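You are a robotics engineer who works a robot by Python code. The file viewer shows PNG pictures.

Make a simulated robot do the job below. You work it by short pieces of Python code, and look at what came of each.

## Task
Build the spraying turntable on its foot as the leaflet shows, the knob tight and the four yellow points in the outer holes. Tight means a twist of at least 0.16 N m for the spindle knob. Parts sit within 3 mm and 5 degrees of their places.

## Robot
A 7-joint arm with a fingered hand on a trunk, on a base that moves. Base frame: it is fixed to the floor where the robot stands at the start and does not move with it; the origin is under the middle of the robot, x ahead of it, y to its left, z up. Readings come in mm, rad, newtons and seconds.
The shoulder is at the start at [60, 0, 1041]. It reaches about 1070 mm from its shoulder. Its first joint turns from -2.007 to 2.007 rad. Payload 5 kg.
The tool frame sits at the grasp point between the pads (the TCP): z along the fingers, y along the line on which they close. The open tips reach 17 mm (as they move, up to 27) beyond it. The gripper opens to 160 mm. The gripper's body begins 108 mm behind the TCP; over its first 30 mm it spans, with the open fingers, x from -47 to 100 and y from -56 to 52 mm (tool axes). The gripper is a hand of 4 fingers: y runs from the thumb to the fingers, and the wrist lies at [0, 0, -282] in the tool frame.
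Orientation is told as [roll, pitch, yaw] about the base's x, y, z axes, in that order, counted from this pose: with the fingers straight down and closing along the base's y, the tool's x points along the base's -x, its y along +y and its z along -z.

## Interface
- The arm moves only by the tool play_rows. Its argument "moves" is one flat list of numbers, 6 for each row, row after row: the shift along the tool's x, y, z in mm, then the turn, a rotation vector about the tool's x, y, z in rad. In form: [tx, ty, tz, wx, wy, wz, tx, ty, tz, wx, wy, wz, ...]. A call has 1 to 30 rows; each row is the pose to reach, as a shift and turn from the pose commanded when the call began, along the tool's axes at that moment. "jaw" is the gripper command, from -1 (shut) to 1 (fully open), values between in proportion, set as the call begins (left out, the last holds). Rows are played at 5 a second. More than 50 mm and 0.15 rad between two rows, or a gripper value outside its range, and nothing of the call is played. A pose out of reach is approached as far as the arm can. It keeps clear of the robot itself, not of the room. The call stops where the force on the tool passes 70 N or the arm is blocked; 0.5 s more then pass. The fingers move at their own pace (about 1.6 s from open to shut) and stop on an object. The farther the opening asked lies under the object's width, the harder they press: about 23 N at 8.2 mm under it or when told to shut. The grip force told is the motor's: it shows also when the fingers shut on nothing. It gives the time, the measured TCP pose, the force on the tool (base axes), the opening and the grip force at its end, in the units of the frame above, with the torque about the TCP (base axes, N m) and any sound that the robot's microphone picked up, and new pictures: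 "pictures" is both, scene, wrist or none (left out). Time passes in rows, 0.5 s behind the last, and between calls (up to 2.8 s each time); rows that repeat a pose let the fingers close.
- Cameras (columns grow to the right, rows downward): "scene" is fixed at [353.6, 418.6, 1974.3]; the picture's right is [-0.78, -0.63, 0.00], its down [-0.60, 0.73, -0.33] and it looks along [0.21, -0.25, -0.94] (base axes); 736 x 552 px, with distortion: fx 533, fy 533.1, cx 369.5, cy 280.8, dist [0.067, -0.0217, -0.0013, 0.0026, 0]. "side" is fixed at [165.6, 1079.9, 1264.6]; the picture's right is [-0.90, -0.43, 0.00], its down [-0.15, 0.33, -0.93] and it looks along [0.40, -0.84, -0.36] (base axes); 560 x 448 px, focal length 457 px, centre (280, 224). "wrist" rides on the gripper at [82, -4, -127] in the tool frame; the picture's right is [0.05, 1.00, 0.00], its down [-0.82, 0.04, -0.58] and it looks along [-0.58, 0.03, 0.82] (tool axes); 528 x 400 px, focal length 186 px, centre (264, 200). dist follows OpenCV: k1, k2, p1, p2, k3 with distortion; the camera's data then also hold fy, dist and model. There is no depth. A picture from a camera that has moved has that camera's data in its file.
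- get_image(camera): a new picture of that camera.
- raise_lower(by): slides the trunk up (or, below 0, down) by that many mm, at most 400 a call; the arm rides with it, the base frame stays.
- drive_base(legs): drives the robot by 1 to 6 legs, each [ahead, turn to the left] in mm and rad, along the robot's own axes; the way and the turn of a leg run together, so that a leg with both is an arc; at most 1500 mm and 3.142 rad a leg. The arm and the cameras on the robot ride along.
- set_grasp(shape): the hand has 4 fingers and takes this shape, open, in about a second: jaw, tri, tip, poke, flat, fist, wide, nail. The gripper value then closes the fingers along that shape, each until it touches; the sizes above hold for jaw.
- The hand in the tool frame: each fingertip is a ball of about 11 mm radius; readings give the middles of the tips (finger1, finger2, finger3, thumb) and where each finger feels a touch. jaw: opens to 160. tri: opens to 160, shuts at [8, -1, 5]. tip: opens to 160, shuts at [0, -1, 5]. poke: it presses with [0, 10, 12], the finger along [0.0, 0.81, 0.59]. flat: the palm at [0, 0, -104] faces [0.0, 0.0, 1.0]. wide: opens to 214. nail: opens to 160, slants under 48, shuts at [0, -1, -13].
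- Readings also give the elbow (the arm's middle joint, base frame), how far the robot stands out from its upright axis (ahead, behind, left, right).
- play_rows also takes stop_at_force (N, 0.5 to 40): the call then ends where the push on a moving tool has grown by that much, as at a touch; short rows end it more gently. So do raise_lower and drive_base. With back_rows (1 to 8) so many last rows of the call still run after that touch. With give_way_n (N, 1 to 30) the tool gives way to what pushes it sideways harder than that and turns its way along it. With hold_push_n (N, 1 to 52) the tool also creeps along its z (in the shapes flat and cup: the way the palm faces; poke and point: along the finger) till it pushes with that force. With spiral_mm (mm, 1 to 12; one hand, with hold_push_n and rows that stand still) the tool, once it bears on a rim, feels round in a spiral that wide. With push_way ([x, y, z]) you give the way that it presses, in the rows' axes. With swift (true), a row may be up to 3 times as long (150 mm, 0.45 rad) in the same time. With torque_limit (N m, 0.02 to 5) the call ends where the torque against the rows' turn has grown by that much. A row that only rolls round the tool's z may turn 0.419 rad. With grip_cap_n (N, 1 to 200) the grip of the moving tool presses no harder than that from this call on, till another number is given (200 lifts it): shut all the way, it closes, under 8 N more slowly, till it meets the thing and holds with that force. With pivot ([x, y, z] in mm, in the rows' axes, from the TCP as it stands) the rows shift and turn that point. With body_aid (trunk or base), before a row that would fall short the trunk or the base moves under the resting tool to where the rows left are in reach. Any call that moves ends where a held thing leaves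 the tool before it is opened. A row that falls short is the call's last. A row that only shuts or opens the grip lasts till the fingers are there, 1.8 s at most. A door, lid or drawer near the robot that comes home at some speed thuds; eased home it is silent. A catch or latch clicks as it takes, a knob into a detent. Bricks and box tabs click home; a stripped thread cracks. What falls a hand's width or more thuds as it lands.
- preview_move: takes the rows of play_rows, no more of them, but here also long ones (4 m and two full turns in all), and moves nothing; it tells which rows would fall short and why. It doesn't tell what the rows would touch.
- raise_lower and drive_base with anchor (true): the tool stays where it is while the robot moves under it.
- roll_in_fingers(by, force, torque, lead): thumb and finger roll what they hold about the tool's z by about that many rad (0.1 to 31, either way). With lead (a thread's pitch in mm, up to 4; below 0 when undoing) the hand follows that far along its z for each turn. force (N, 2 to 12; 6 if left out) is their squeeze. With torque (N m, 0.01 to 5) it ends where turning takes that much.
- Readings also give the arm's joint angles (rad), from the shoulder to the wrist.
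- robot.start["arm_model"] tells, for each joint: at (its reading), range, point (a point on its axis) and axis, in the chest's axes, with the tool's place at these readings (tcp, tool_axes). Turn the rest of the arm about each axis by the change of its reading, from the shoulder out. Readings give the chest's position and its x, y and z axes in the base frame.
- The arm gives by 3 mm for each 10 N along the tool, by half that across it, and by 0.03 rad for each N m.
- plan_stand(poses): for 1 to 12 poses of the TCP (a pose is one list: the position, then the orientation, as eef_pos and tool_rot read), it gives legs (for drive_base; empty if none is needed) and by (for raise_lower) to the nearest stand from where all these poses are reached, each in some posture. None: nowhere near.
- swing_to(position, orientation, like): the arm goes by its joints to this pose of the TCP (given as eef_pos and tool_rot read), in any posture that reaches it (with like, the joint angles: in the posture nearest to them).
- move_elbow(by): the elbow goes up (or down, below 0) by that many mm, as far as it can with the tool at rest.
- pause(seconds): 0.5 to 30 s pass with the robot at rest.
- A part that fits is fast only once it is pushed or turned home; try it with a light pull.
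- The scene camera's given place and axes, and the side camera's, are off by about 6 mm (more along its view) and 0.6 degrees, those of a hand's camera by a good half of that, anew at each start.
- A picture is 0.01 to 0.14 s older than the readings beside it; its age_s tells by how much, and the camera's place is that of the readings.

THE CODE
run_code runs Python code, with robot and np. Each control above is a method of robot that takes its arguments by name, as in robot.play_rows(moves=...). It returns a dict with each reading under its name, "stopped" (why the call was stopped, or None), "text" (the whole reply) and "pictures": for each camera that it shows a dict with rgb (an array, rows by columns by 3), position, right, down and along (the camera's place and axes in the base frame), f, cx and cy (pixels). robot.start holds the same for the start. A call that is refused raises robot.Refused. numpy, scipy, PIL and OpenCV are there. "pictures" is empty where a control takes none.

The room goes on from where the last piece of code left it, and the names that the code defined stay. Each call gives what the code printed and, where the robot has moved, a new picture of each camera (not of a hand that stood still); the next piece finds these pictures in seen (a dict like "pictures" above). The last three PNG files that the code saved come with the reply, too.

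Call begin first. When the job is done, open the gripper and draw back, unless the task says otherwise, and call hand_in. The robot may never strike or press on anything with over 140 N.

Request:
begin()

```text
The code runs in /workdir/runs/start0.
time_s: 0.0
eef_pos: [407.1, -433.3, 1025.3]
tool_rot: [0.001, 0.001, 0.0]
contact_force: [-0.9, -0.2, 0.4]
torque: [0.02, -0.01, -0.02]
grip_width: 160.1
finger_force: 0.1
shape: jaw
fingertips: [[29.8, 90.5, 7.1], [-0.8, 89.8, 7.7], [-30.8, 90.5, 7.6], [0.1, -92.2, 4.3]]
joint angles: [1.082, 0.354, 0.243, 1.541, -0.52, 1.492, -2.831]
elbow: [148.9, -144.5, 1388.7]
trunk travel left (down, up): [-650.0, 340.0]
robot x, y, heading: [3.5, 2.2, 0.0]
stands out: [469.0, 302.0, 345.0, 540.0]
chest position: [-0.5, -1.1, 1041.4]
chest axes: [[1.0, 0.0, 0.0], [0.0, 1.0, 0.0001], [0.0, -0.0001, 1.0]]
at 0 s; pictures: scene, wrist, side
```

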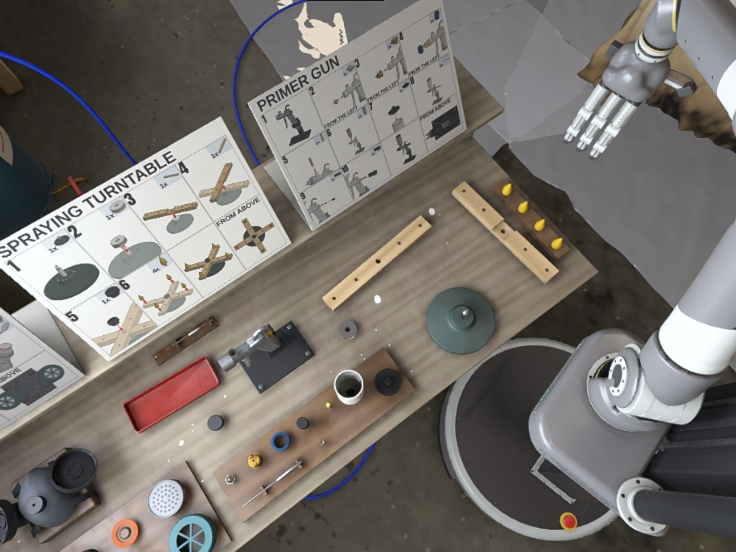

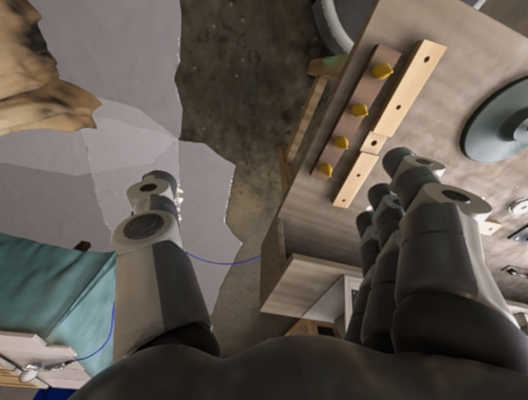

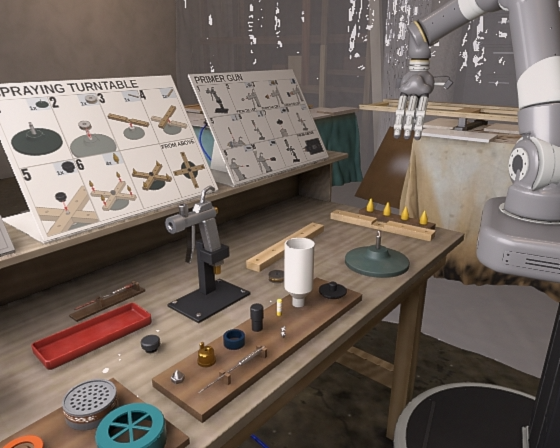

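```python
from PIL import Image
import cv2, json
print(robot.start.keys())
for k,v in robot.start.items():
    if k not in('pictures','text'): print(k,v)
P=robot.start['pictures']
for k,v in P.items():
    print(k,{a:(b if a!='rgb' else b.shape) for a,b in v.items()})
def crop(img,box,s,name):
    im=Image.fromarray(img).crop(box)
    im=im.resize((int(im.width*s),int(im.height*s)),Image.LANCZOS); im.save(name)
crop(P['scene']['rgb'],(0,110,300,370),4,'a.png')
crop(P['side']['rgb'],(0,65,230,250),5,'b.png')
crop(P['scene']['rgb'],(300,160,610,420),4,'c.png')
```

```text
dict_keys(['stopped', 'text', 'time_s', 'eef_pos', 'tool_rot', 'contact_force', 'torque', 'grip_width', 'finger_force', 'shape', 'fingertips', 'joint angles', 'elbow', 'trunk travel left (down, up)', 'robot x, y, heading', 'stands out', 'chest position', 'chest axes', 'pictures', 'arm_model'])
stopped None
time_s 0.0
eef_pos [407.1, -433.3, 1025.3]
tool_rot [0.001, 0.001, 0.0]
contact_force [-0.9, -0.2, 0.4]
torque [0.02, -0.01, -0.02]
grip_width 160.1
finger_force 0.1
shape jaw
fingertips [[29.8, 90.5, 7.1], [-0.8, 89.8, 7.7], [-30.8, 90.5, 7.6], [0.1, -92.2, 4.3]]
joint angles [1.082, 0.354, 0.243, 1.541, -0.52, 1.492, -2.831]
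elbow [148.9, -144.5, 1388.7]
trunk travel left (down, up) [-650.0, 340.0]
robot x, y, heading [3.5, 2.2, 0.0]
stands out [469.0, 302.0, 345.0, 540.0]
chest position [-0.5, -1.1, 1041.4]
chest axes [[1.0, 0.0, 0.0], [0.0, 1.0, 0.0001], [0.0, -0.0001, 1.0]]
arm_model {'at': [1.08176, 0.35395, 0.24225, 1.54113, -0.52081, 1.49278, -2.8311], 'range': [[-1.95477, 1.95477], [-0.31416, 2.70526], [-2.56563, 2.56563], [0.03491, 2.56563], [-2.86234, 2.86234], [-2.86234, 2.86234], [-3.00197, 3.00197]], 'point': [[60.0, 0.1, -99.9], [60.0, 0.1, 0.1], [78.9, -35.4, 108.9], [148.2, -145.6, 349.7], [234.9, -244.9, 348.4], [407.1, -432.0, 265.9], [407.1, -432.0, 195.9]], 'axis': [[0.0, -0.0001, -1.0], [0.8828, 0.4697, 0.0], [0.1628, -0.3059, 0.9381], [0.7513, 0.6547, 0.0831], [0.6441, -0.7, -0.3085], [0.8245, 0.2645, -0.5002], [0.0, -0.0002, -1.0]], 'slides': [False, False, False, False, False, False, False], 'tcp': [407.1, -432.1, -15.8], 'tool_axes': [[-1.0, 0.0, 0.0], [0.0, 1.0, -0.0002], [0.0, -0.0002, -1.0]]}
scene {'position': array([ 353.6,  418.6, 1974.3]), 'right': array([-0.7752, -0.6317,  0.    ]), 'down': array([-0.5966,  0.7322, -0.3286]), 'along': array([ 0.2075, -0.2547, -0.9445]), 'f': 533.0, 'cx': 369.5, 'cy': 280.8, 'fy': 533.1, 'dist': array([ 0.067 , -0.0217, -0.0013,  0.0026,  0.    ]), 'model': 'radial', 'age_s': 0.047, 'rgb': (552, 736, 3)}
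wrist {'position': array([ 323.3, -434.9, 1152. ]), 'right': array([-5.180e-02,  9.987e-01,  7.000e-04]), 'down': array([0.8156, 0.0419, 0.5772]), 'along': array([ 0.5763,  0.0304, -0.8167]), 'f': 186.4, 'cx': 264.0, 'cy': 200.0, 'age_s': 0.042, 'rgb': (400, 528, 3)}
side {'position': array([ 165.6, 1079.9, 1264.6]), 'right': array([-0.9046, -0.4263,  0.    ]), 'down': array([-0.1534,  0.3254, -0.933 ]), 'along': array([ 0.3978, -0.844 , -0.3598]), 'f': 456.6, 'cx': 280.0, 'cy': 224.0, 'age_s': 0.085, 'rgb': (448, 560, 3)}
at 0 s; pictures: a.png, b.png, c.png
```

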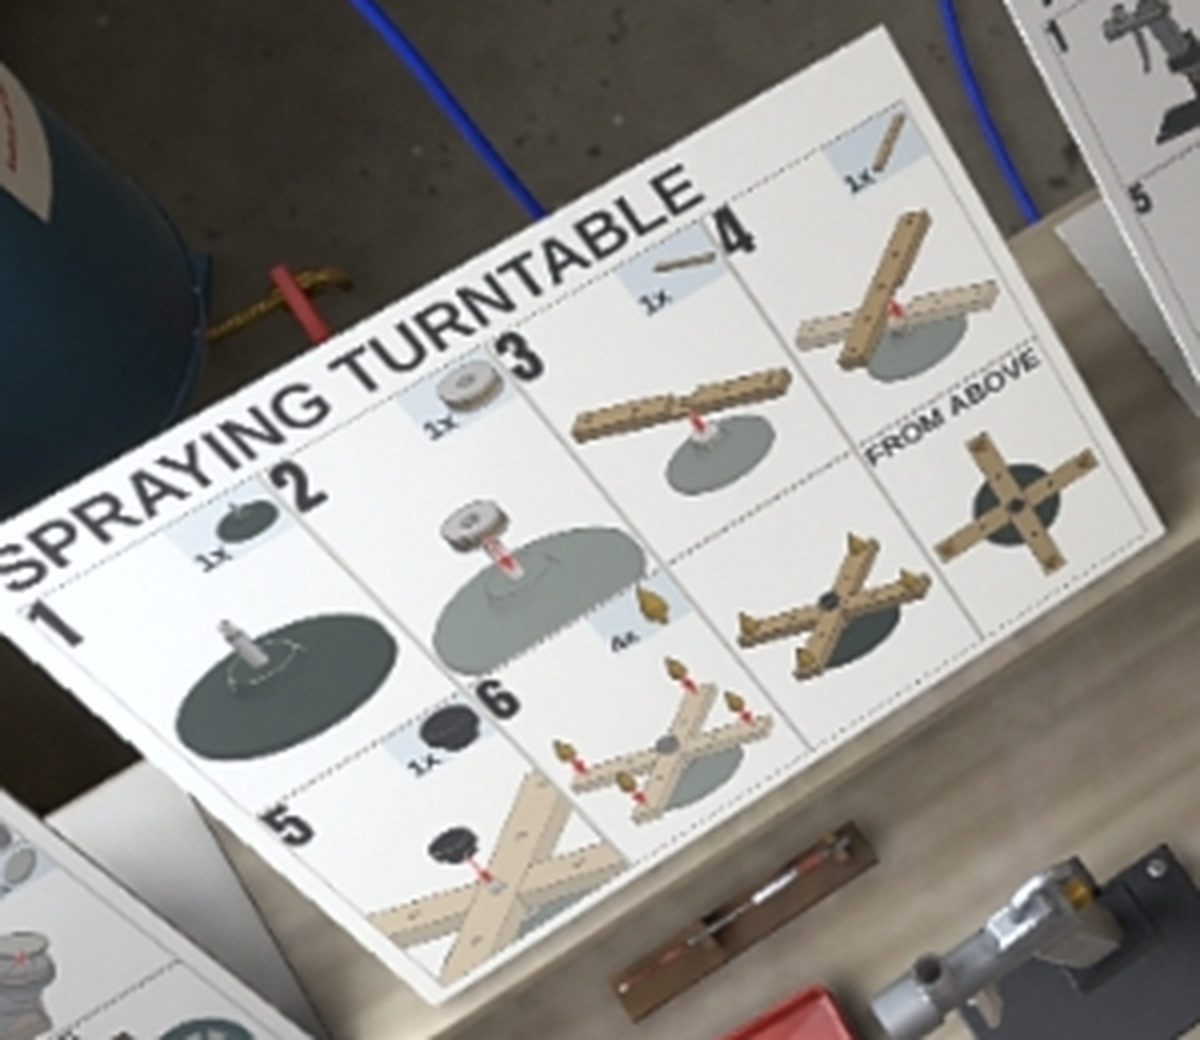

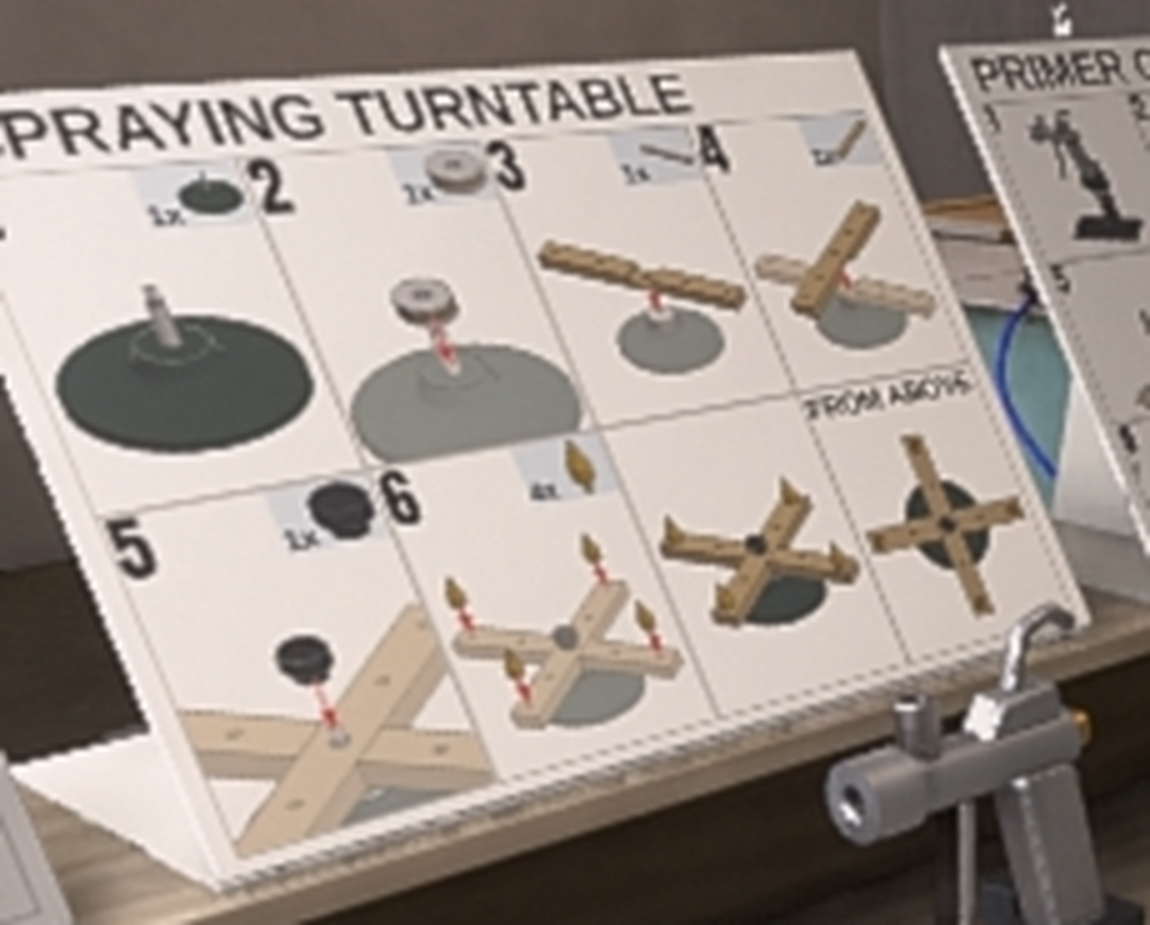

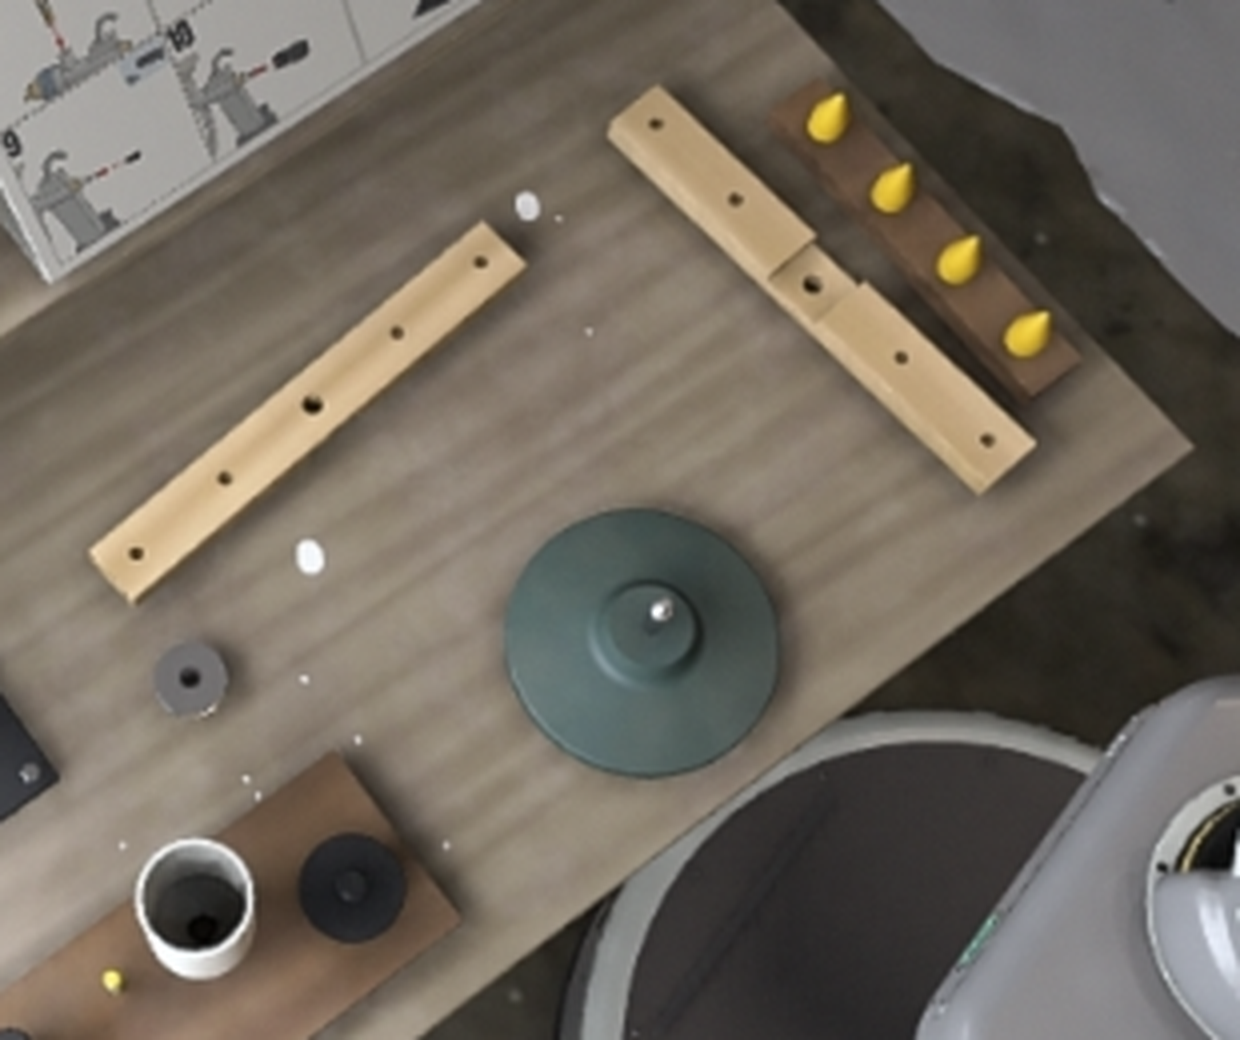

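```python
crop(P['side']['rgb'],(230,180,470,320),5,'a.png')
crop(P['side']['rgb'],(100,290,300,400),5,'b.png')
crop(P['scene']['rgb'],(170,380,340,500),6,'c.png')
```

```text
at 0 s; pictures: a.png, b.png, c.png
```

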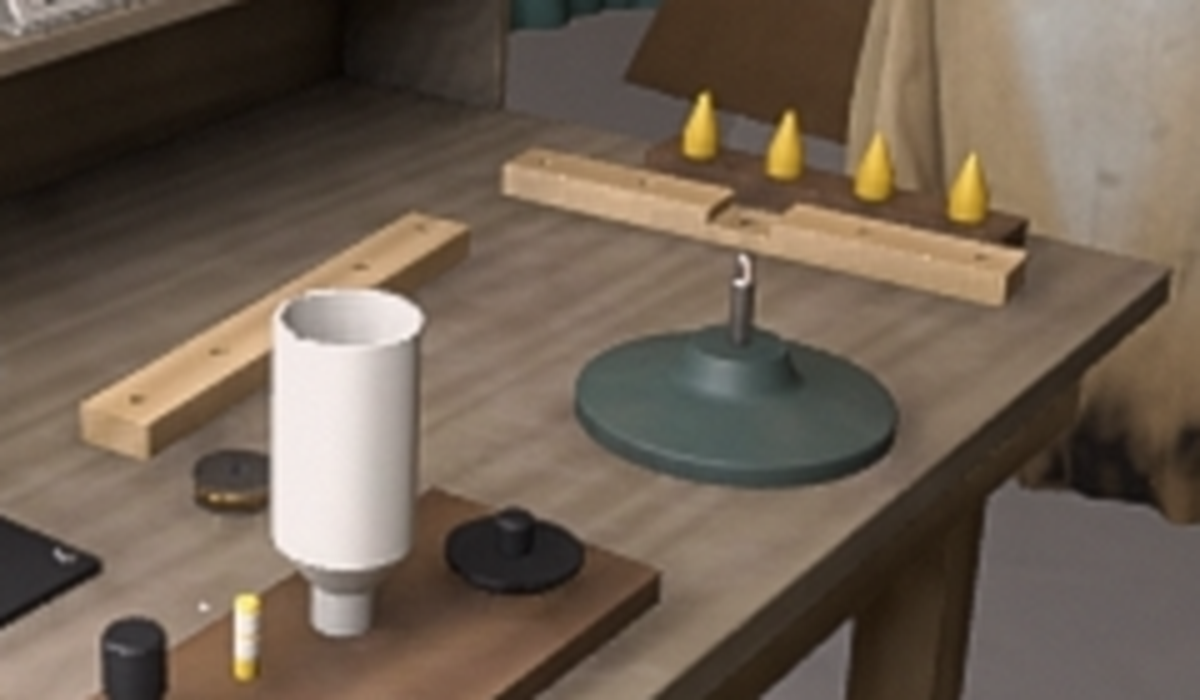

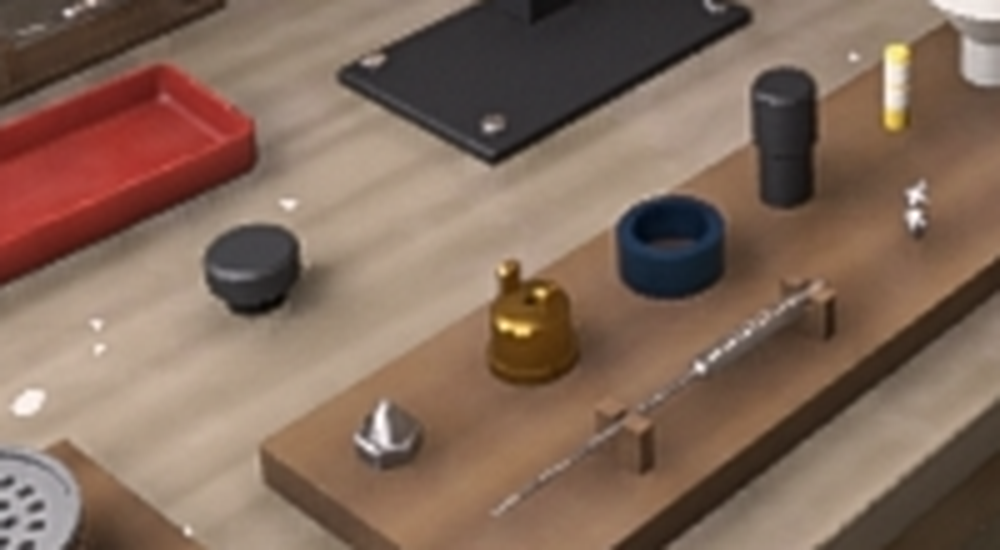

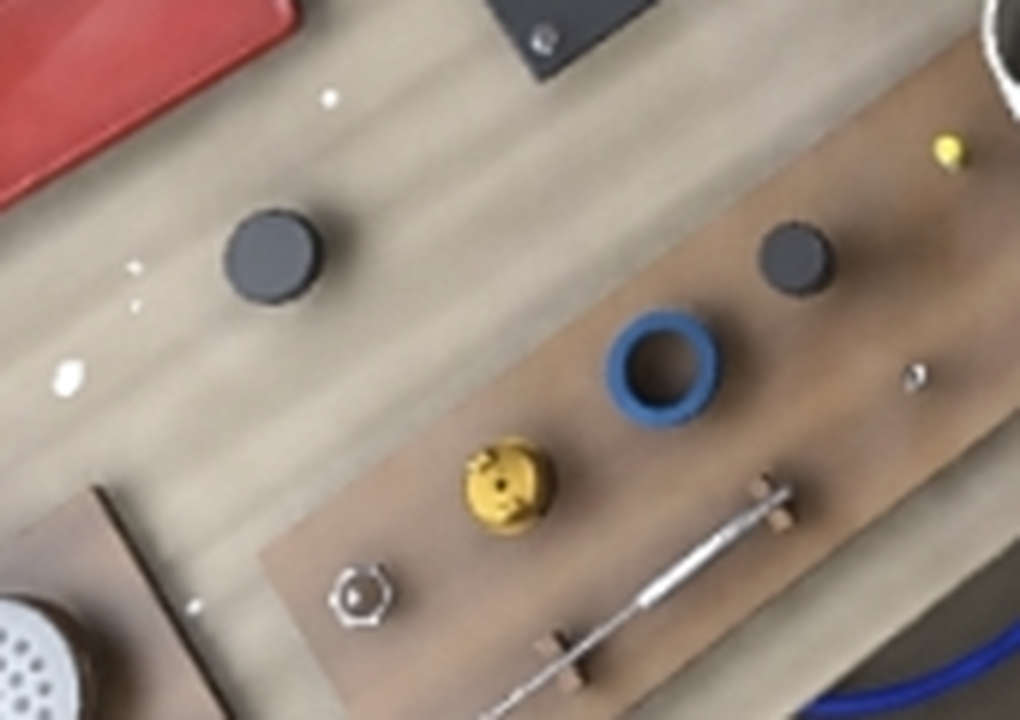

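```python
from scipy.spatial.transform import Rotation as Rot
np.set_printoptions(precision=3,suppress=True,linewidth=150)
def ray(c,u,v):
    if 'dist' in c and c['dist'] is not None:
        K=np.array([[c['f'],0,c['cx']],[0,c['fy'],c['cy']],[0,0,1]])
        x,y=cv2.undistortPoints(np.array([[[u,v]]],float),K,np.array(c['dist']))[0,0]
    else:
        x=(u-c['cx'])/c['f']; y=(v-c['cy'])/c['f']
    d=np.array(c['along'])+x*np.array(c['right'])+y*np.array(c['down'])
    return np.array(c['position'],float),d/np.linalg.norm(d)
def tri(*rs):
    A=np.zeros((3,3));b=np.zeros(3)
    for o,d in rs:
        M=np.eye(3)-np.outer(d,d);A+=M;b+=M@o
    p=np.linalg.solve(A,b)
    return p,[round(float(np.linalg.norm(np.cross(p-o,d))),2) for o,d in rs]
def onz(c,u,v,z):
    o,d=ray(c,u,v);return o+d*(z-o[2])/d[2]
def proj(c,p):
    q=np.array(p,float)-c['position'];x=q@c['right'];y=q@c['down'];z=q@c['along'];x/=z;y/=z
    if 'dist' in c and c['dist'] is not None:
        k1,k2,p1,p2,k3=c['dist'];r2=x*x+y*y;f=1+k1*r2+k2*r2*r2+k3*r2**3
        x,y=x*f+2*p1*x*y+p2*(r2+2*x*x),y*f+p1*(r2+2*y*y)+2*p2*x*y
    return np.array([c['cx']+c['f']*x,c['cy']+c.get('fy',c['f'])*y])
S=P['scene'];D=P['side']
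sc=lambda x,y:(300+x/4-0.5,160+y/4-0.5)
sd=lambda x,y:(230+x/5-0.5,180+y/5-0.5)
pts={'spindle top':(sc(661,608),sd(742,256)),
'bear':(sc(190,678),sd(236,467)),
'A1':(sc(656,124),sd(543,161)),'A2':(sc(736,199),sd(642,183)),'Ac':(sc(812,285),sd(745,222)),'A4':(sc(901,357),sd(862,232)),'A5':(sc(988,440),sd(981,257)),
'B1':(sc(481,262),sd(421,228)),'B2':(sc(397,332),sd(360,266)),'B4':(sc(225,478),sd(218,351)),'B5':(sc(136,553),sd(136,399)),
'p1':(sc(843,94),sd(706,90)),'p2':(sc(910,164),sd(790,109)),'p3':(sc(977,237),sd(879,130)),'p4':(sc(1047,312),sd(973,151)),
'corner':(sc(1193,447),sd(1170,270)),
'knob':((170+272/6-.5,380+257/6-.5),(100+252/5-.5,290+248/5-.5)),
'cup':(sc(195,893),sd(350,316)),
}
for k,(a,b) in pts.items():
    print(k,*tri(ray(S,*a),ray(D,*b)))
```

```text
spindle top [393.16   37.418 845.994] [1.7, 1.7]
bear [581.833 218.525 773.178] [1.55, 1.55]
A1 [ 584.078 -239.499  777.671] [1.18, 1.18]
A2 [ 515.49  -228.466  777.043] [0.74, 0.74]
Ac [ 446.717 -215.036  767.034] [0.7, 0.7]
A4 [ 376.522 -204.872  775.807] [1.82, 1.82]
A5 [ 306.921 -192.117  776.517] [1.97, 1.97]
B1 [611.147 -95.052 778.168] [1.28, 1.28]
B2 [621.862 -26.226 777.624] [1.89, 1.89]
B4 [643.166 112.447 777.573] [1.68, 1.68]
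B5 [654.147 181.577 777.707] [1.4, 1.4]
p1 [ 499.514 -304.942  817.682] [2.09, 2.09]
p2 [ 441.976 -290.967  817.091] [1.68, 1.68]
p3 [ 384.251 -275.885  816.201] [1.84, 1.84]
p4 [ 326.169 -260.545  816.132] [1.79, 1.79]
corner [ 209.458 -275.835  754.417] [2.13, 2.13]
knob [669.902 557.732 779.315] [1.07, 1.07]
cup [482.912 322.949 909.498] [2.45, 2.45]
at 0 s; pictures: none, as the robot has not moved
```

```python
R0=np.diag([-1.,1,-1])
def Rof(rpy): return Rot.from_euler('xyz',rpy).as_matrix()@R0
def rpyof(R): return Rot.from_matrix(R@R0.T).as_euler('xyz')
last=robot.start
def show(r,extra=()):
    print('t',r['time_s'],'pos',r['eef_pos'],'rot',r['tool_rot'],'F',r['contact_force'],'T',r['torque'],'w',r['grip_width'],'ff',r['finger_force'],'stop',r['stopped'])
    for k in extra: print('  ',k,r.get(k))
for name,p in dict(foot=[393,37,860],foot2=[393,37,790],bear=[582,218,770],A=[447,-215,770],B=[632,43,770],knob=[670,558,770],p1=[500,-305,800],p4=[326,-260,800]).items():
    for yaw in (0,-1.57,1.57):
        r=robot.plan_stand(poses=[p+[0,0,yaw]])
        print(name,yaw,{k:v for k,v in r.items() if k not in('pictures',)})
```

```text
foot 0 {'stopped': None, 'text': 'legs: []\nby: 0.0', 'legs': [], 'by': 0.0}
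foot -1.57 {'stopped': None, 'text': 'legs: []\nby: 0.0', 'legs': [], 'by': 0.0}
foot 1.57 {'stopped': None, 'text': 'legs: []\nby: 0.0', 'legs': [], 'by': 0.0}
foot2 0 {'stopped': None, 'text': 'legs: []\nby: 0.0', 'legs': [], 'by': 0.0}
foot2 -1.57 {'stopped': None, 'text': 'legs: []\nby: 0.0', 'legs': [], 'by': 0.0}
foot2 1.57 {'stopped': None, 'text': 'legs: []\nby: 0.0', 'legs': [], 'by': 0.0}
bear 0 {'stopped': None, 'text': 'legs: []\nby: 0.0', 'legs': [], 'by': 0.0}
bear -1.57 {'stopped': None, 'text': 'legs: []\nby: 0.0', 'legs': [], 'by': 0.0}
bear 1.57 {'stopped': None, 'text': 'legs: []\nby: 0.0', 'legs': [], 'by': 0.0}
A 0 {'stopped': None, 'text': 'legs: []\nby: 0.0', 'legs': [], 'by': 0.0}
A -1.57 {'stopped': None, 'text': 'legs: []\nby: 0.0', 'legs': [], 'by': 0.0}
A 1.57 {'stopped': None, 'text': 'legs: []\nby: 0.0', 'legs': [], 'by': 0.0}
B 0 {'stopped': None, 'text': 'legs: []\nby: 0.0', 'legs': [], 'by': 0.0}
B -1.57 {'stopped': None, 'text': 'legs: []\nby: 0.0', 'legs': [], 'by': 0.0}
B 1.57 {'stopped': None, 'text': 'legs: []\nby: 0.0', 'legs': [], 'by': 0.0}
knob 0 {'stopped': None, 'text': 'legs: [[0.0, 0.785], [212.1, 0.0], [0.0, -0.785]]\nby: 0.0', 'legs': [[0.0, 0.785], [212.1, 0.0], [0.0, -0.785]], 'by': 0.0}
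knob -1.57 {'stopped': None, 'text': 'legs: [[0.0, 0.785], [212.1, 0.0], [0.0, -0.785]]\nby: 0.0', 'legs': [[0.0, 0.785], [212.1, 0.0], [0.0, -0.785]], 'by': 0.0}
knob 1.57 {'stopped': None, 'text': 'legs: [[0.0, 0.785], [212.1, 0.0], [0.0, -0.785]]\nby: 0.0', 'legs': [[0.0, 0.785], [212.1, 0.0], [0.0, -0.785]], 'by': 0.0}
p1 0 {'stopped': None, 'text': 'legs: []\nby: 0.0', 'legs': [], 'by': 0.0}
p1 -1.57 {'stopped': None, 'text': 'legs: []\nby: 0.0', 'legs': [], 'by': 0.0}
p1 1.57 {'stopped': None, 'text': 'legs: []\nby: 0.0', 'legs': [], 'by': 0.0}
p4 0 {'stopped': None, 'text': 'legs: []\nby: 0.0', 'legs': [], 'by': 0.0}
p4 -1.57 {'stopped': None, 'text': 'legs: []\nby: 0.0', 'legs': [], 'by': 0.0}
p4 1.57 {'stopped': None, 'text': 'legs: []\nby: 0.0', 'legs': [], 'by': 0.0}
at 0 s; pictures: scene, wrist, side
```

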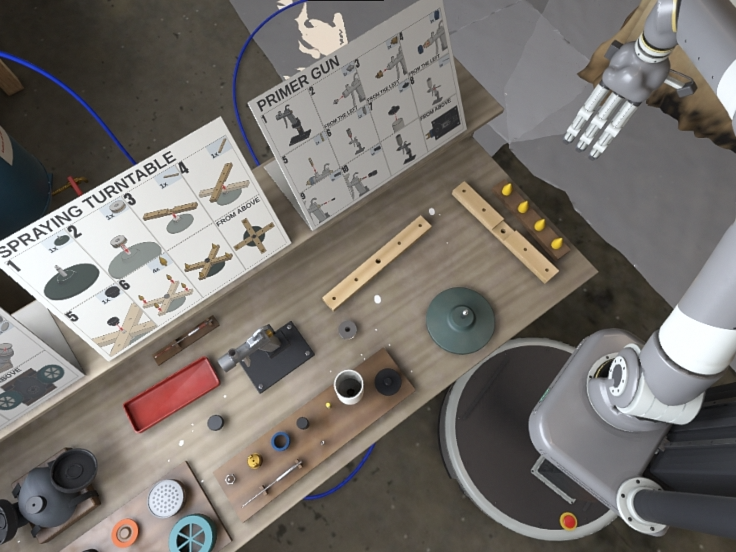

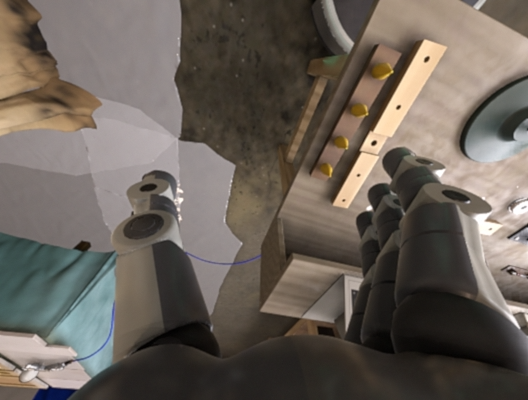

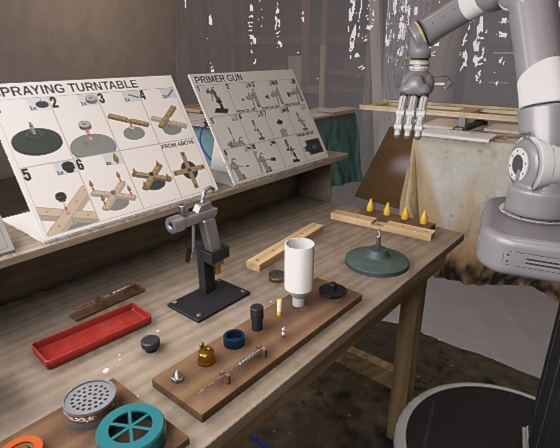

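```python
ob={'leaflet1 BR':((291,243),(218,190)),'leaflet1 TR':((221,117),(171,75)),'leaflet1 BL':((109,361),(44,242)),
'leaflet2 BL':((312,231),(232,185)),'leaflet2 BR':((467,126),(328,159)),'leaflet2 TL':((249,99),(188,74)),'leaflet2 TR':((441,-3),(291,71)),
'gun hook':((268,327),(211,188)),'gun nozzle':((222,366),(169,225)),'plate c':((261,393),(198,322)),'plate c2':((314,354),(250,293))}
for k,(a,b) in ob.items():
    print(k,*tri(ray(S,*a),ray(D,*b)))
for s in ('tip','tri','nail','jaw'):
    r=robot.set_grasp(shape=s); print(s,r['fingertips'],r['grip_width'])
print(r['text'])
```

```text
leaflet1 BR [759.642 178.44  941.73 ] [1.86, 1.86]
leaflet1 TR [ 901.837  141.654 1203.936] [1.8, 1.8]
leaflet1 BL [865.16  583.659 942.428] [0.95, 0.95]
leaflet2 BL [745.367 131.25  943.254] [0.59, 0.59]
leaflet2 BR [ 644.503 -293.277  931.237] [2.21, 2.21]
leaflet2 TL [ 891.461   85.329 1203.545] [0.82, 0.82]
leaflet2 TR [ 776.467 -304.308 1196.519] [3.03, 3.03]
gun hook [ 658.436  349.024 1004.648] [2.8, 2.8]
gun nozzle [686.228 455.518 959.139] [0.43, 0.43]
plate c [640.903 451.092 759.782] [0.02, 0.02]
plate c2 [604.449 309.2   761.003] [2.3, 2.3]
tip [[29.6, 121.3, -12.4], [-0.8, 89.8, 7.7], [-30.1, 122.6, -12.3], [0.1, -92.8, 4.0]] 160.1
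tri [[29.9, 90.2, 9.6], [-0.8, 89.8, 7.7], [-29.8, 121.6, -12.6], [0.1, -92.8, 4.0]] 160.1
nail [[30.2, 116.9, -7.9], [-0.8, 89.8, 7.7], [-29.8, 121.6, -12.6], [0.1, -92.8, 4.0]] 160.0
jaw [[30.0, 91.6, 6.4], [-0.8, 89.8, 7.7], [-30.1, 88.4, 9.3], [0.1, -92.8, 4.0]] 160.1
time_s: 3.6
eef_pos: [407.1, -433.3, 1025.3]
tool_rot: [0.001, 0.001, 0.0]
contact_force: [-1.3, -0.3, -0.9]
torque: [-0.03, -0.03, 0.02]
grip_width: 160.1
finger_force: 0.1
shape: jaw
fingertips: [[30.0, 91.6, 6.4], [-0.8, 89.8, 7.7], [-30.1, 88.4, 9.3], [0.1, -92.8, 4.0]]
joint angles: [1.082, 0.354, 0.243, 1.541, -0.52, 1.492, -2.831]
elbow: [148.9, -144.5, 1388.7]
trunk travel left (down, up): [-650.0, 340.0]
robot x, y, heading: [3.5, 2.2, 0.0]
stands out: [469.0, 302.0, 345.0, 541.0]
chest position: [-0.5, -1.1, 1041.4]
chest axes: [[1.0, 0.0, 0.0], [0.0, 1.0, 0.0001], [0.0, -0.0001, 1.0]]
at 4 s; pictures: scene, wrist, side
```

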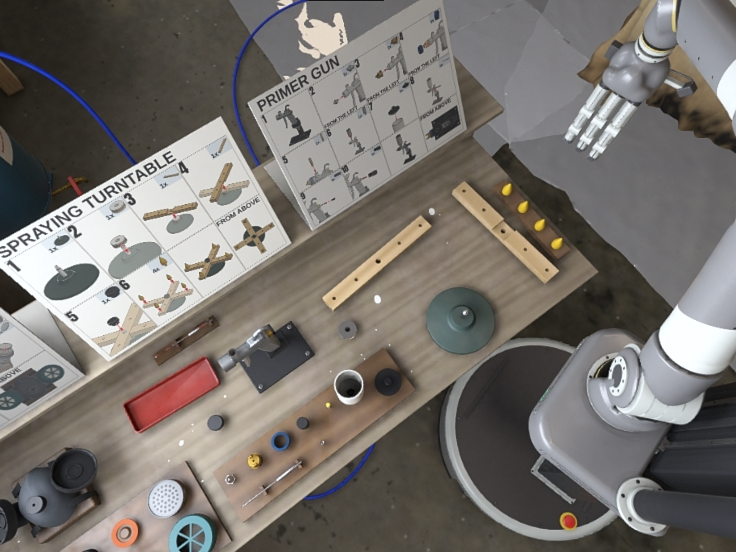

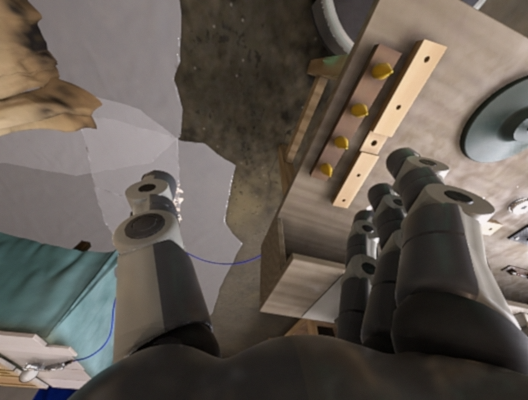

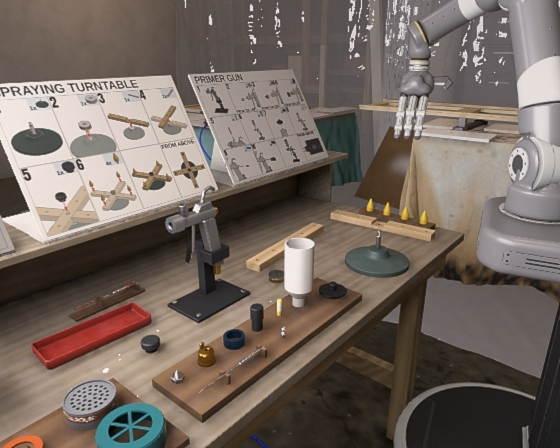

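```python
crop(S['rgb'],(280,60,520,280),5,'a.png')
crop(D['rgb'],(180,130,380,230),6,'b.png')
for s in ('jaw','tip','tri'):
    robot.set_grasp(shape=s)
    for j in (0,-0.4,-0.6,-0.8,-1):
        r=robot.play_rows(moves=[0]*6*3,jaw=j); print(s,j,r['grip_width'],r['finger_force'],r['fingertips'])
    robot.play_rows(moves=[0]*6,jaw=1)
```

```text
jaw 0 78.9 0.0 [[30.2, 50.5, 6.8], [-0.1, 50.1, 6.2], [-29.9, 50.1, 5.8], [0.1, -52.1, 4.1]]
jaw -0.4 48.4 0.1 [[29.7, 33.4, 7.0], [-0.1, 33.3, 5.8], [-30.2, 34.5, 6.5], [0.0, -36.6, 4.3]]
jaw -0.6 32.0 0.1 [[28.7, 26.6, 6.2], [0.2, 26.4, 6.8], [-29.8, 25.6, 5.6], [0.1, -28.1, 3.5]]
jaw -0.8 16.7 0.0 [[30.0, 19.2, 5.4], [0.1, 17.7, 5.6], [-29.1, 18.8, 6.2], [-0.2, -18.6, 4.0]]
jaw -1 0.0 22.4 [[30.3, -3.9, 0.5], [0.5, 10.9, 7.8], [-30.1, -4.4, 1.8], [0.5, -5.8, 1.7]]
tip 0 79.8 0.0 [[30.6, 124.5, -14.8], [0.0, 49.6, 6.0], [-29.4, 124.9, -14.7], [-0.5, -53.6, 3.7]]
tip -0.4 47.2 0.1 [[30.2, 126.5, -16.1], [-0.6, 33.9, 6.0], [-30.9, 123.2, -15.0], [-0.3, -36.2, 4.6]]
tip -0.6 31.8 0.0 [[29.2, 121.8, -12.2], [-0.1, 25.7, 6.4], [-30.0, 120.0, -10.8], [-0.3, -29.6, 4.1]]
tip -0.8 15.7 0.1 [[29.9, 124.7, -14.8], [0.0, 17.8, 6.3], [-30.5, 123.3, -13.5], [0.4, -20.3, 3.6]]
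tip -1 0.1 22.6 [[29.3, 108.0, -2.7], [0.3, 7.2, 6.3], [-30.1, 107.0, -1.7], [-0.3, -8.6, 3.2]]
tri 0 79.3 0.1 [[29.2, 50.6, 5.8], [-0.1, 49.9, 6.1], [-29.8, 121.9, -12.5], [-0.7, -51.3, 3.8]]
tri -0.4 46.9 0.0 [[29.7, 34.0, 6.5], [0.4, 33.7, 6.0], [-29.8, 122.5, -13.4], [0.0, -36.6, 4.2]]
tri -0.6 32.1 0.1 [[30.3, 27.3, 5.9], [-0.4, 26.6, 6.2], [-30.0, 124.3, -15.0], [-0.1, -28.7, 4.1]]
tri -0.8 15.3 0.1 [[29.4, 17.9, 6.2], [0.7, 18.3, 6.9], [-29.7, 123.2, -12.3], [-0.2, -21.4, 4.5]]
tri -1 0.0 23.3 [[29.7, -6.3, -0.6], [1.1, 9.6, 7.5], [-30.3, 107.4, -1.2], [0.4, -7.9, 2.8]]
at 36 s; pictures: scene, wrist, side, a.png, b.png
```

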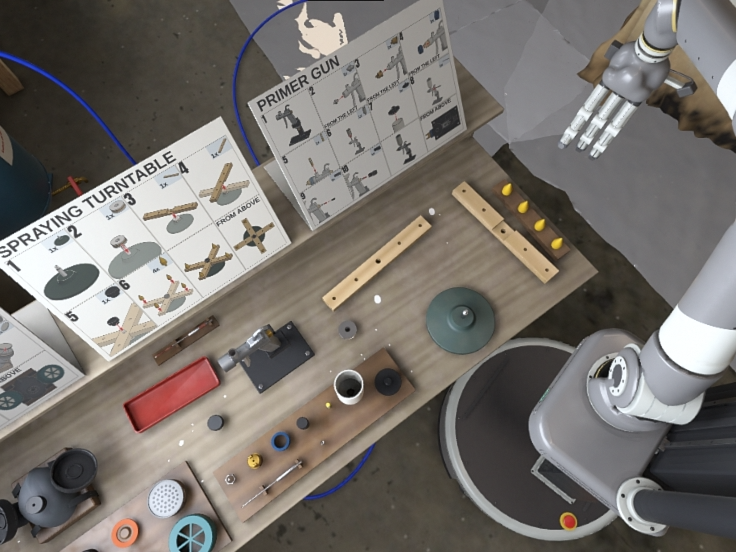

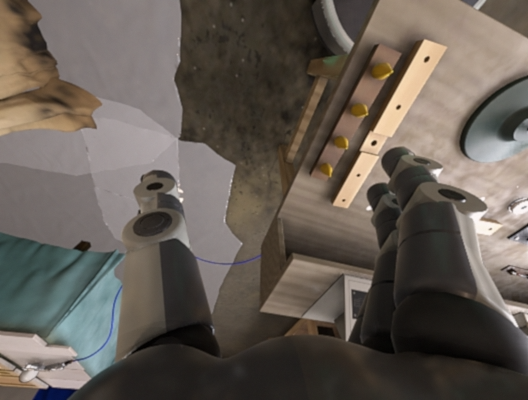

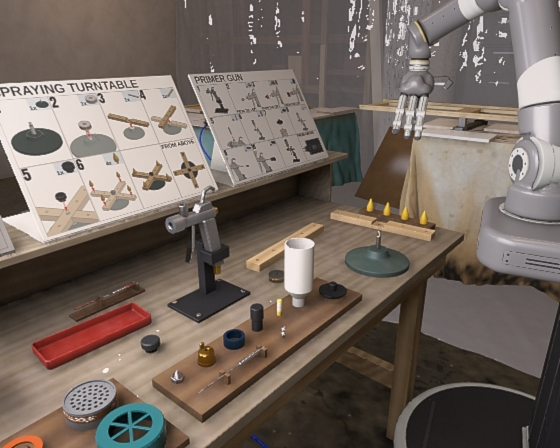

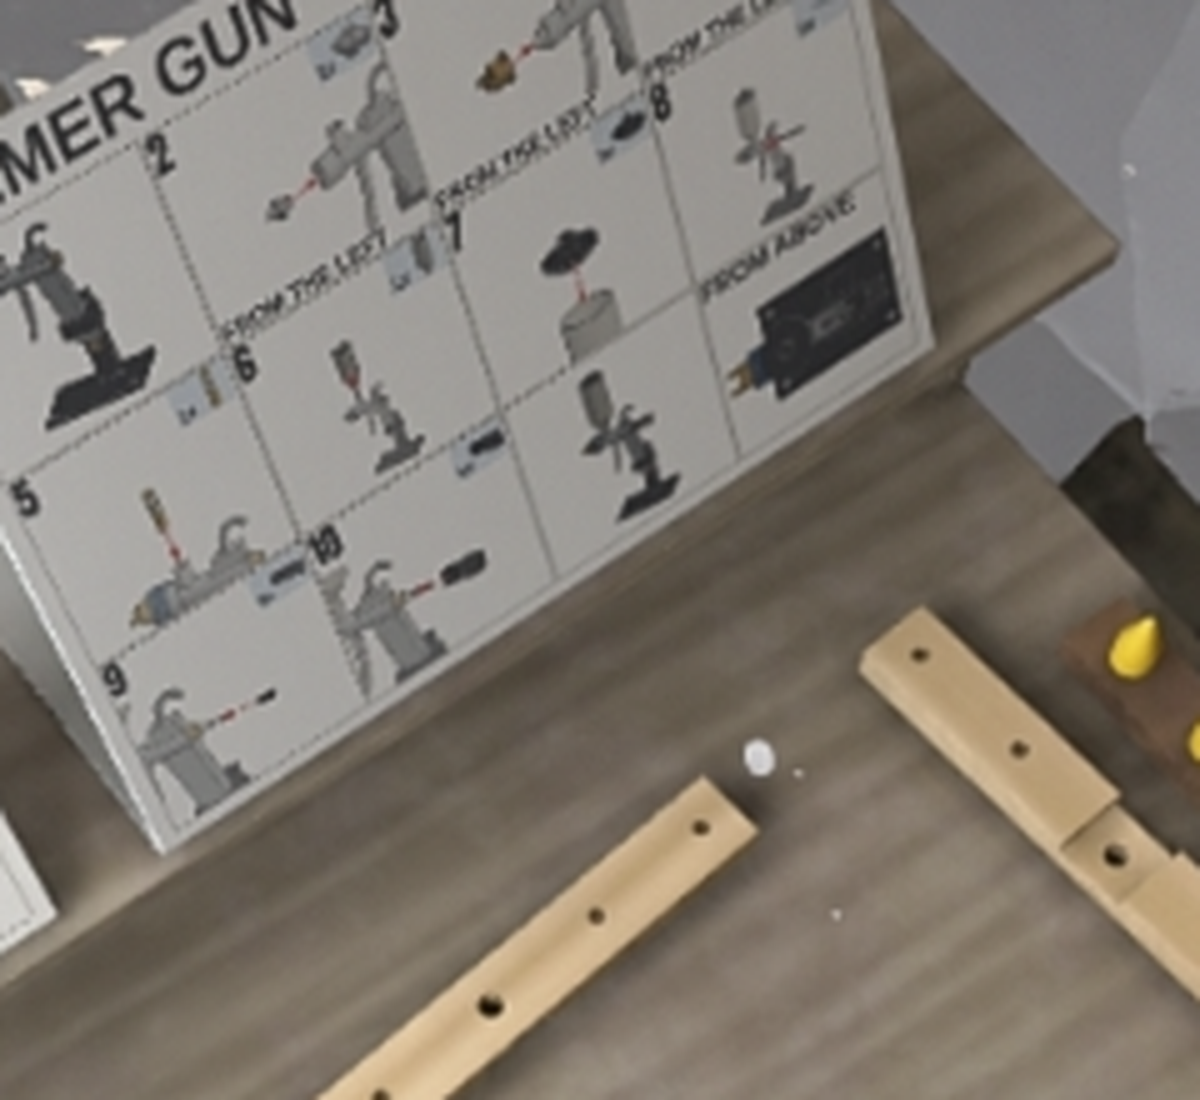

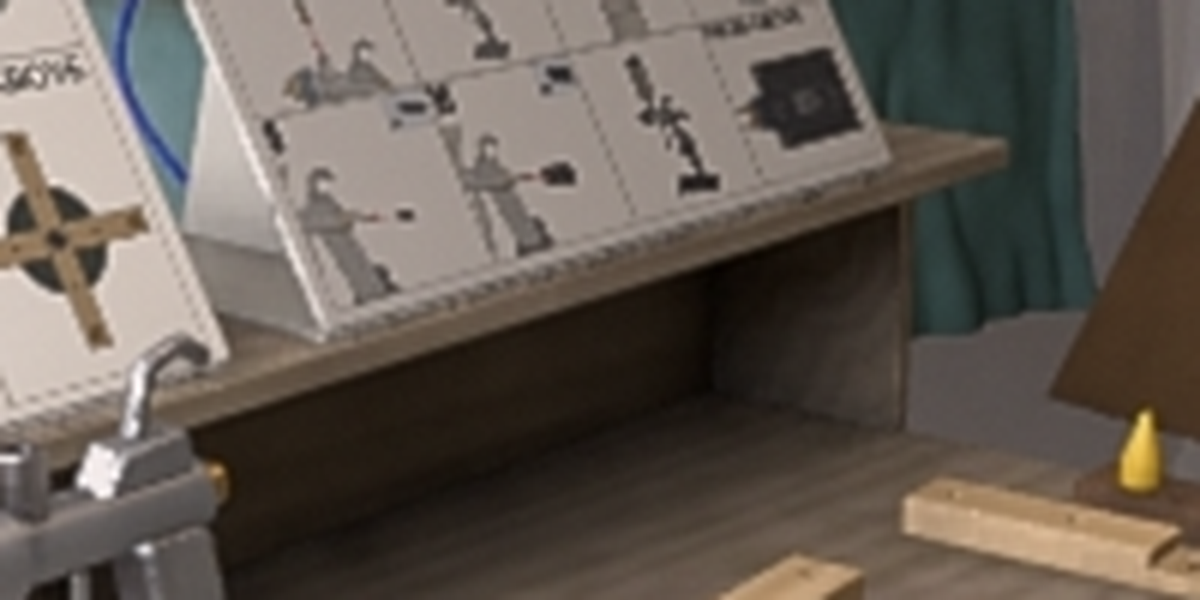

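```python
print('shelf corner',tri(ray(S,503.1,108.5),ray(D,347.5,152.8)))
print(onz(S,280,60+985/5,940),onz(S,280+300/5,60+800/5,940))
last=robot.set_grasp(shape='jaw')
def pose(r=None):
    r=r or last
    return np.array(r['eef_pos'],float),Rof(r['tool_rot'])
def rows_to(p,R,p0,R0_,step=40,astep=0.12,nmin=1):
    dp=R0_.T@(np.array(p,float)-p0); w=Rot.from_matrix(R0_.T@R).as_rotvec()
    n=max(nmin,int(np.ceil(np.linalg.norm(dp)/step)),int(np.ceil(np.linalg.norm(w)/astep)))
    return [list(np.r_[dp*(i/n),w*(i/n)]) for i in range(1,n+1)]
def flat(rows): return [float(x) for r in rows for x in r]
def play(rows,**kw):
    global last
    last=robot.play_rows(moves=flat(rows),**kw); return last
def go(p,rpy=None,step=35,astep=0.12,hold=1,quiet=False,check=True,**kw):
    p0,Rc=pose()
    R=Rc if rpy is None else (np.array(rpy) if np.ndim(rpy)==2 else Rof(rpy))
    rows=rows_to(p,R,p0,Rc,step,astep)
    rows+= [rows[-1]]*hold
    assert len(rows)<=30,len(rows)
    r=play(rows,**kw)
    if not quiet: show(r)
    if check and r['stopped'] and 'stop_at_force' not in kw: raise RuntimeError(r['text'])
    return r
def prev(p,rpy):
    p0,Rc=pose(); R=np.array(rpy) if np.ndim(rpy)==2 else Rof(rpy)
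    rows=rows_to(p,R,p0,Rc,100,0.3)
    return robot.preview_move(moves=flat(rows))['text']
print(prev([450,-200,950],[0,0,0]))
shots=[]
def shot(cam='wrist',tag=''):
    r=robot.get_image(camera=cam); c=r['pictures'][cam]; c=dict(c); c['tcp']=pose(); c['tag']=tag; c['cam']=cam; shots.append(c); return c
go([430,-215,1000],[0,0,0]); print(last['joint angles'])
go([430,-215,900],[0,0,0]); print(last['joint angles'])
c=shot(tag='A'); print({k:v for k,v in c.items() if k!='rgb'})
crop(c['rgb'],(0,0,528,400),2.5,'a.png')
```

```text
shelf corner (array([ 605.914, -376.911,  938.518]), [2.17, 2.17])
[758.647 216.905 940.   ] [716.601  72.928 940.   ]
every row is in reach
fingertips at the last pose, as now bent (base frame): [[420.0, -109.0, 942.0], [450.0, -109.0, 942.0], [480.0, -111.0, 941.0], [450.0, -292.0, 946.0]]
t 39.3 pos [428.3, -214.8, 1000.0] rot [-0.001, 0.001, 0.0] F [-0.3, -0.3, 0.1] T [0.0, 0.0, -0.01] w 160.2 ff 0.1 stop None
[0.874, 0.052, 0.36, 1.995, -0.384, 1.292, -2.436]
t 40.5 pos [431.3, -215.2, 900.4] rot [0.001, 0.003, 0.0] F [-0.5, -0.1, -0.1] T [0.0, -0.01, -0.01] w 160.2 ff 0.0 stop None
[0.841, 0.195, 0.344, 2.115, -0.351, 0.986, -2.279]
{'position': array([ 349. , -218.2, 1027. ]), 'right': array([-0.052,  0.999,  0.002]), 'down': array([0.816, 0.041, 0.576]), 'along': array([ 0.576,  0.031, -0.817]), 'f': 186.4, 'cx': 264.0, 'cy': 200.0, 'age_s': 0.034, 'tcp': (array([ 431.3, -215.2,  900.4]), array([[-1.   ,  0.   , -0.003],
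       [ 0.   ,  1.   ,  0.001],
       [ 0.003,  0.001, -1.   ]])), 'tag': 'A', 'cam': 'wrist'}
at 40 s; pictures: scene, wrist, side, a.png
```

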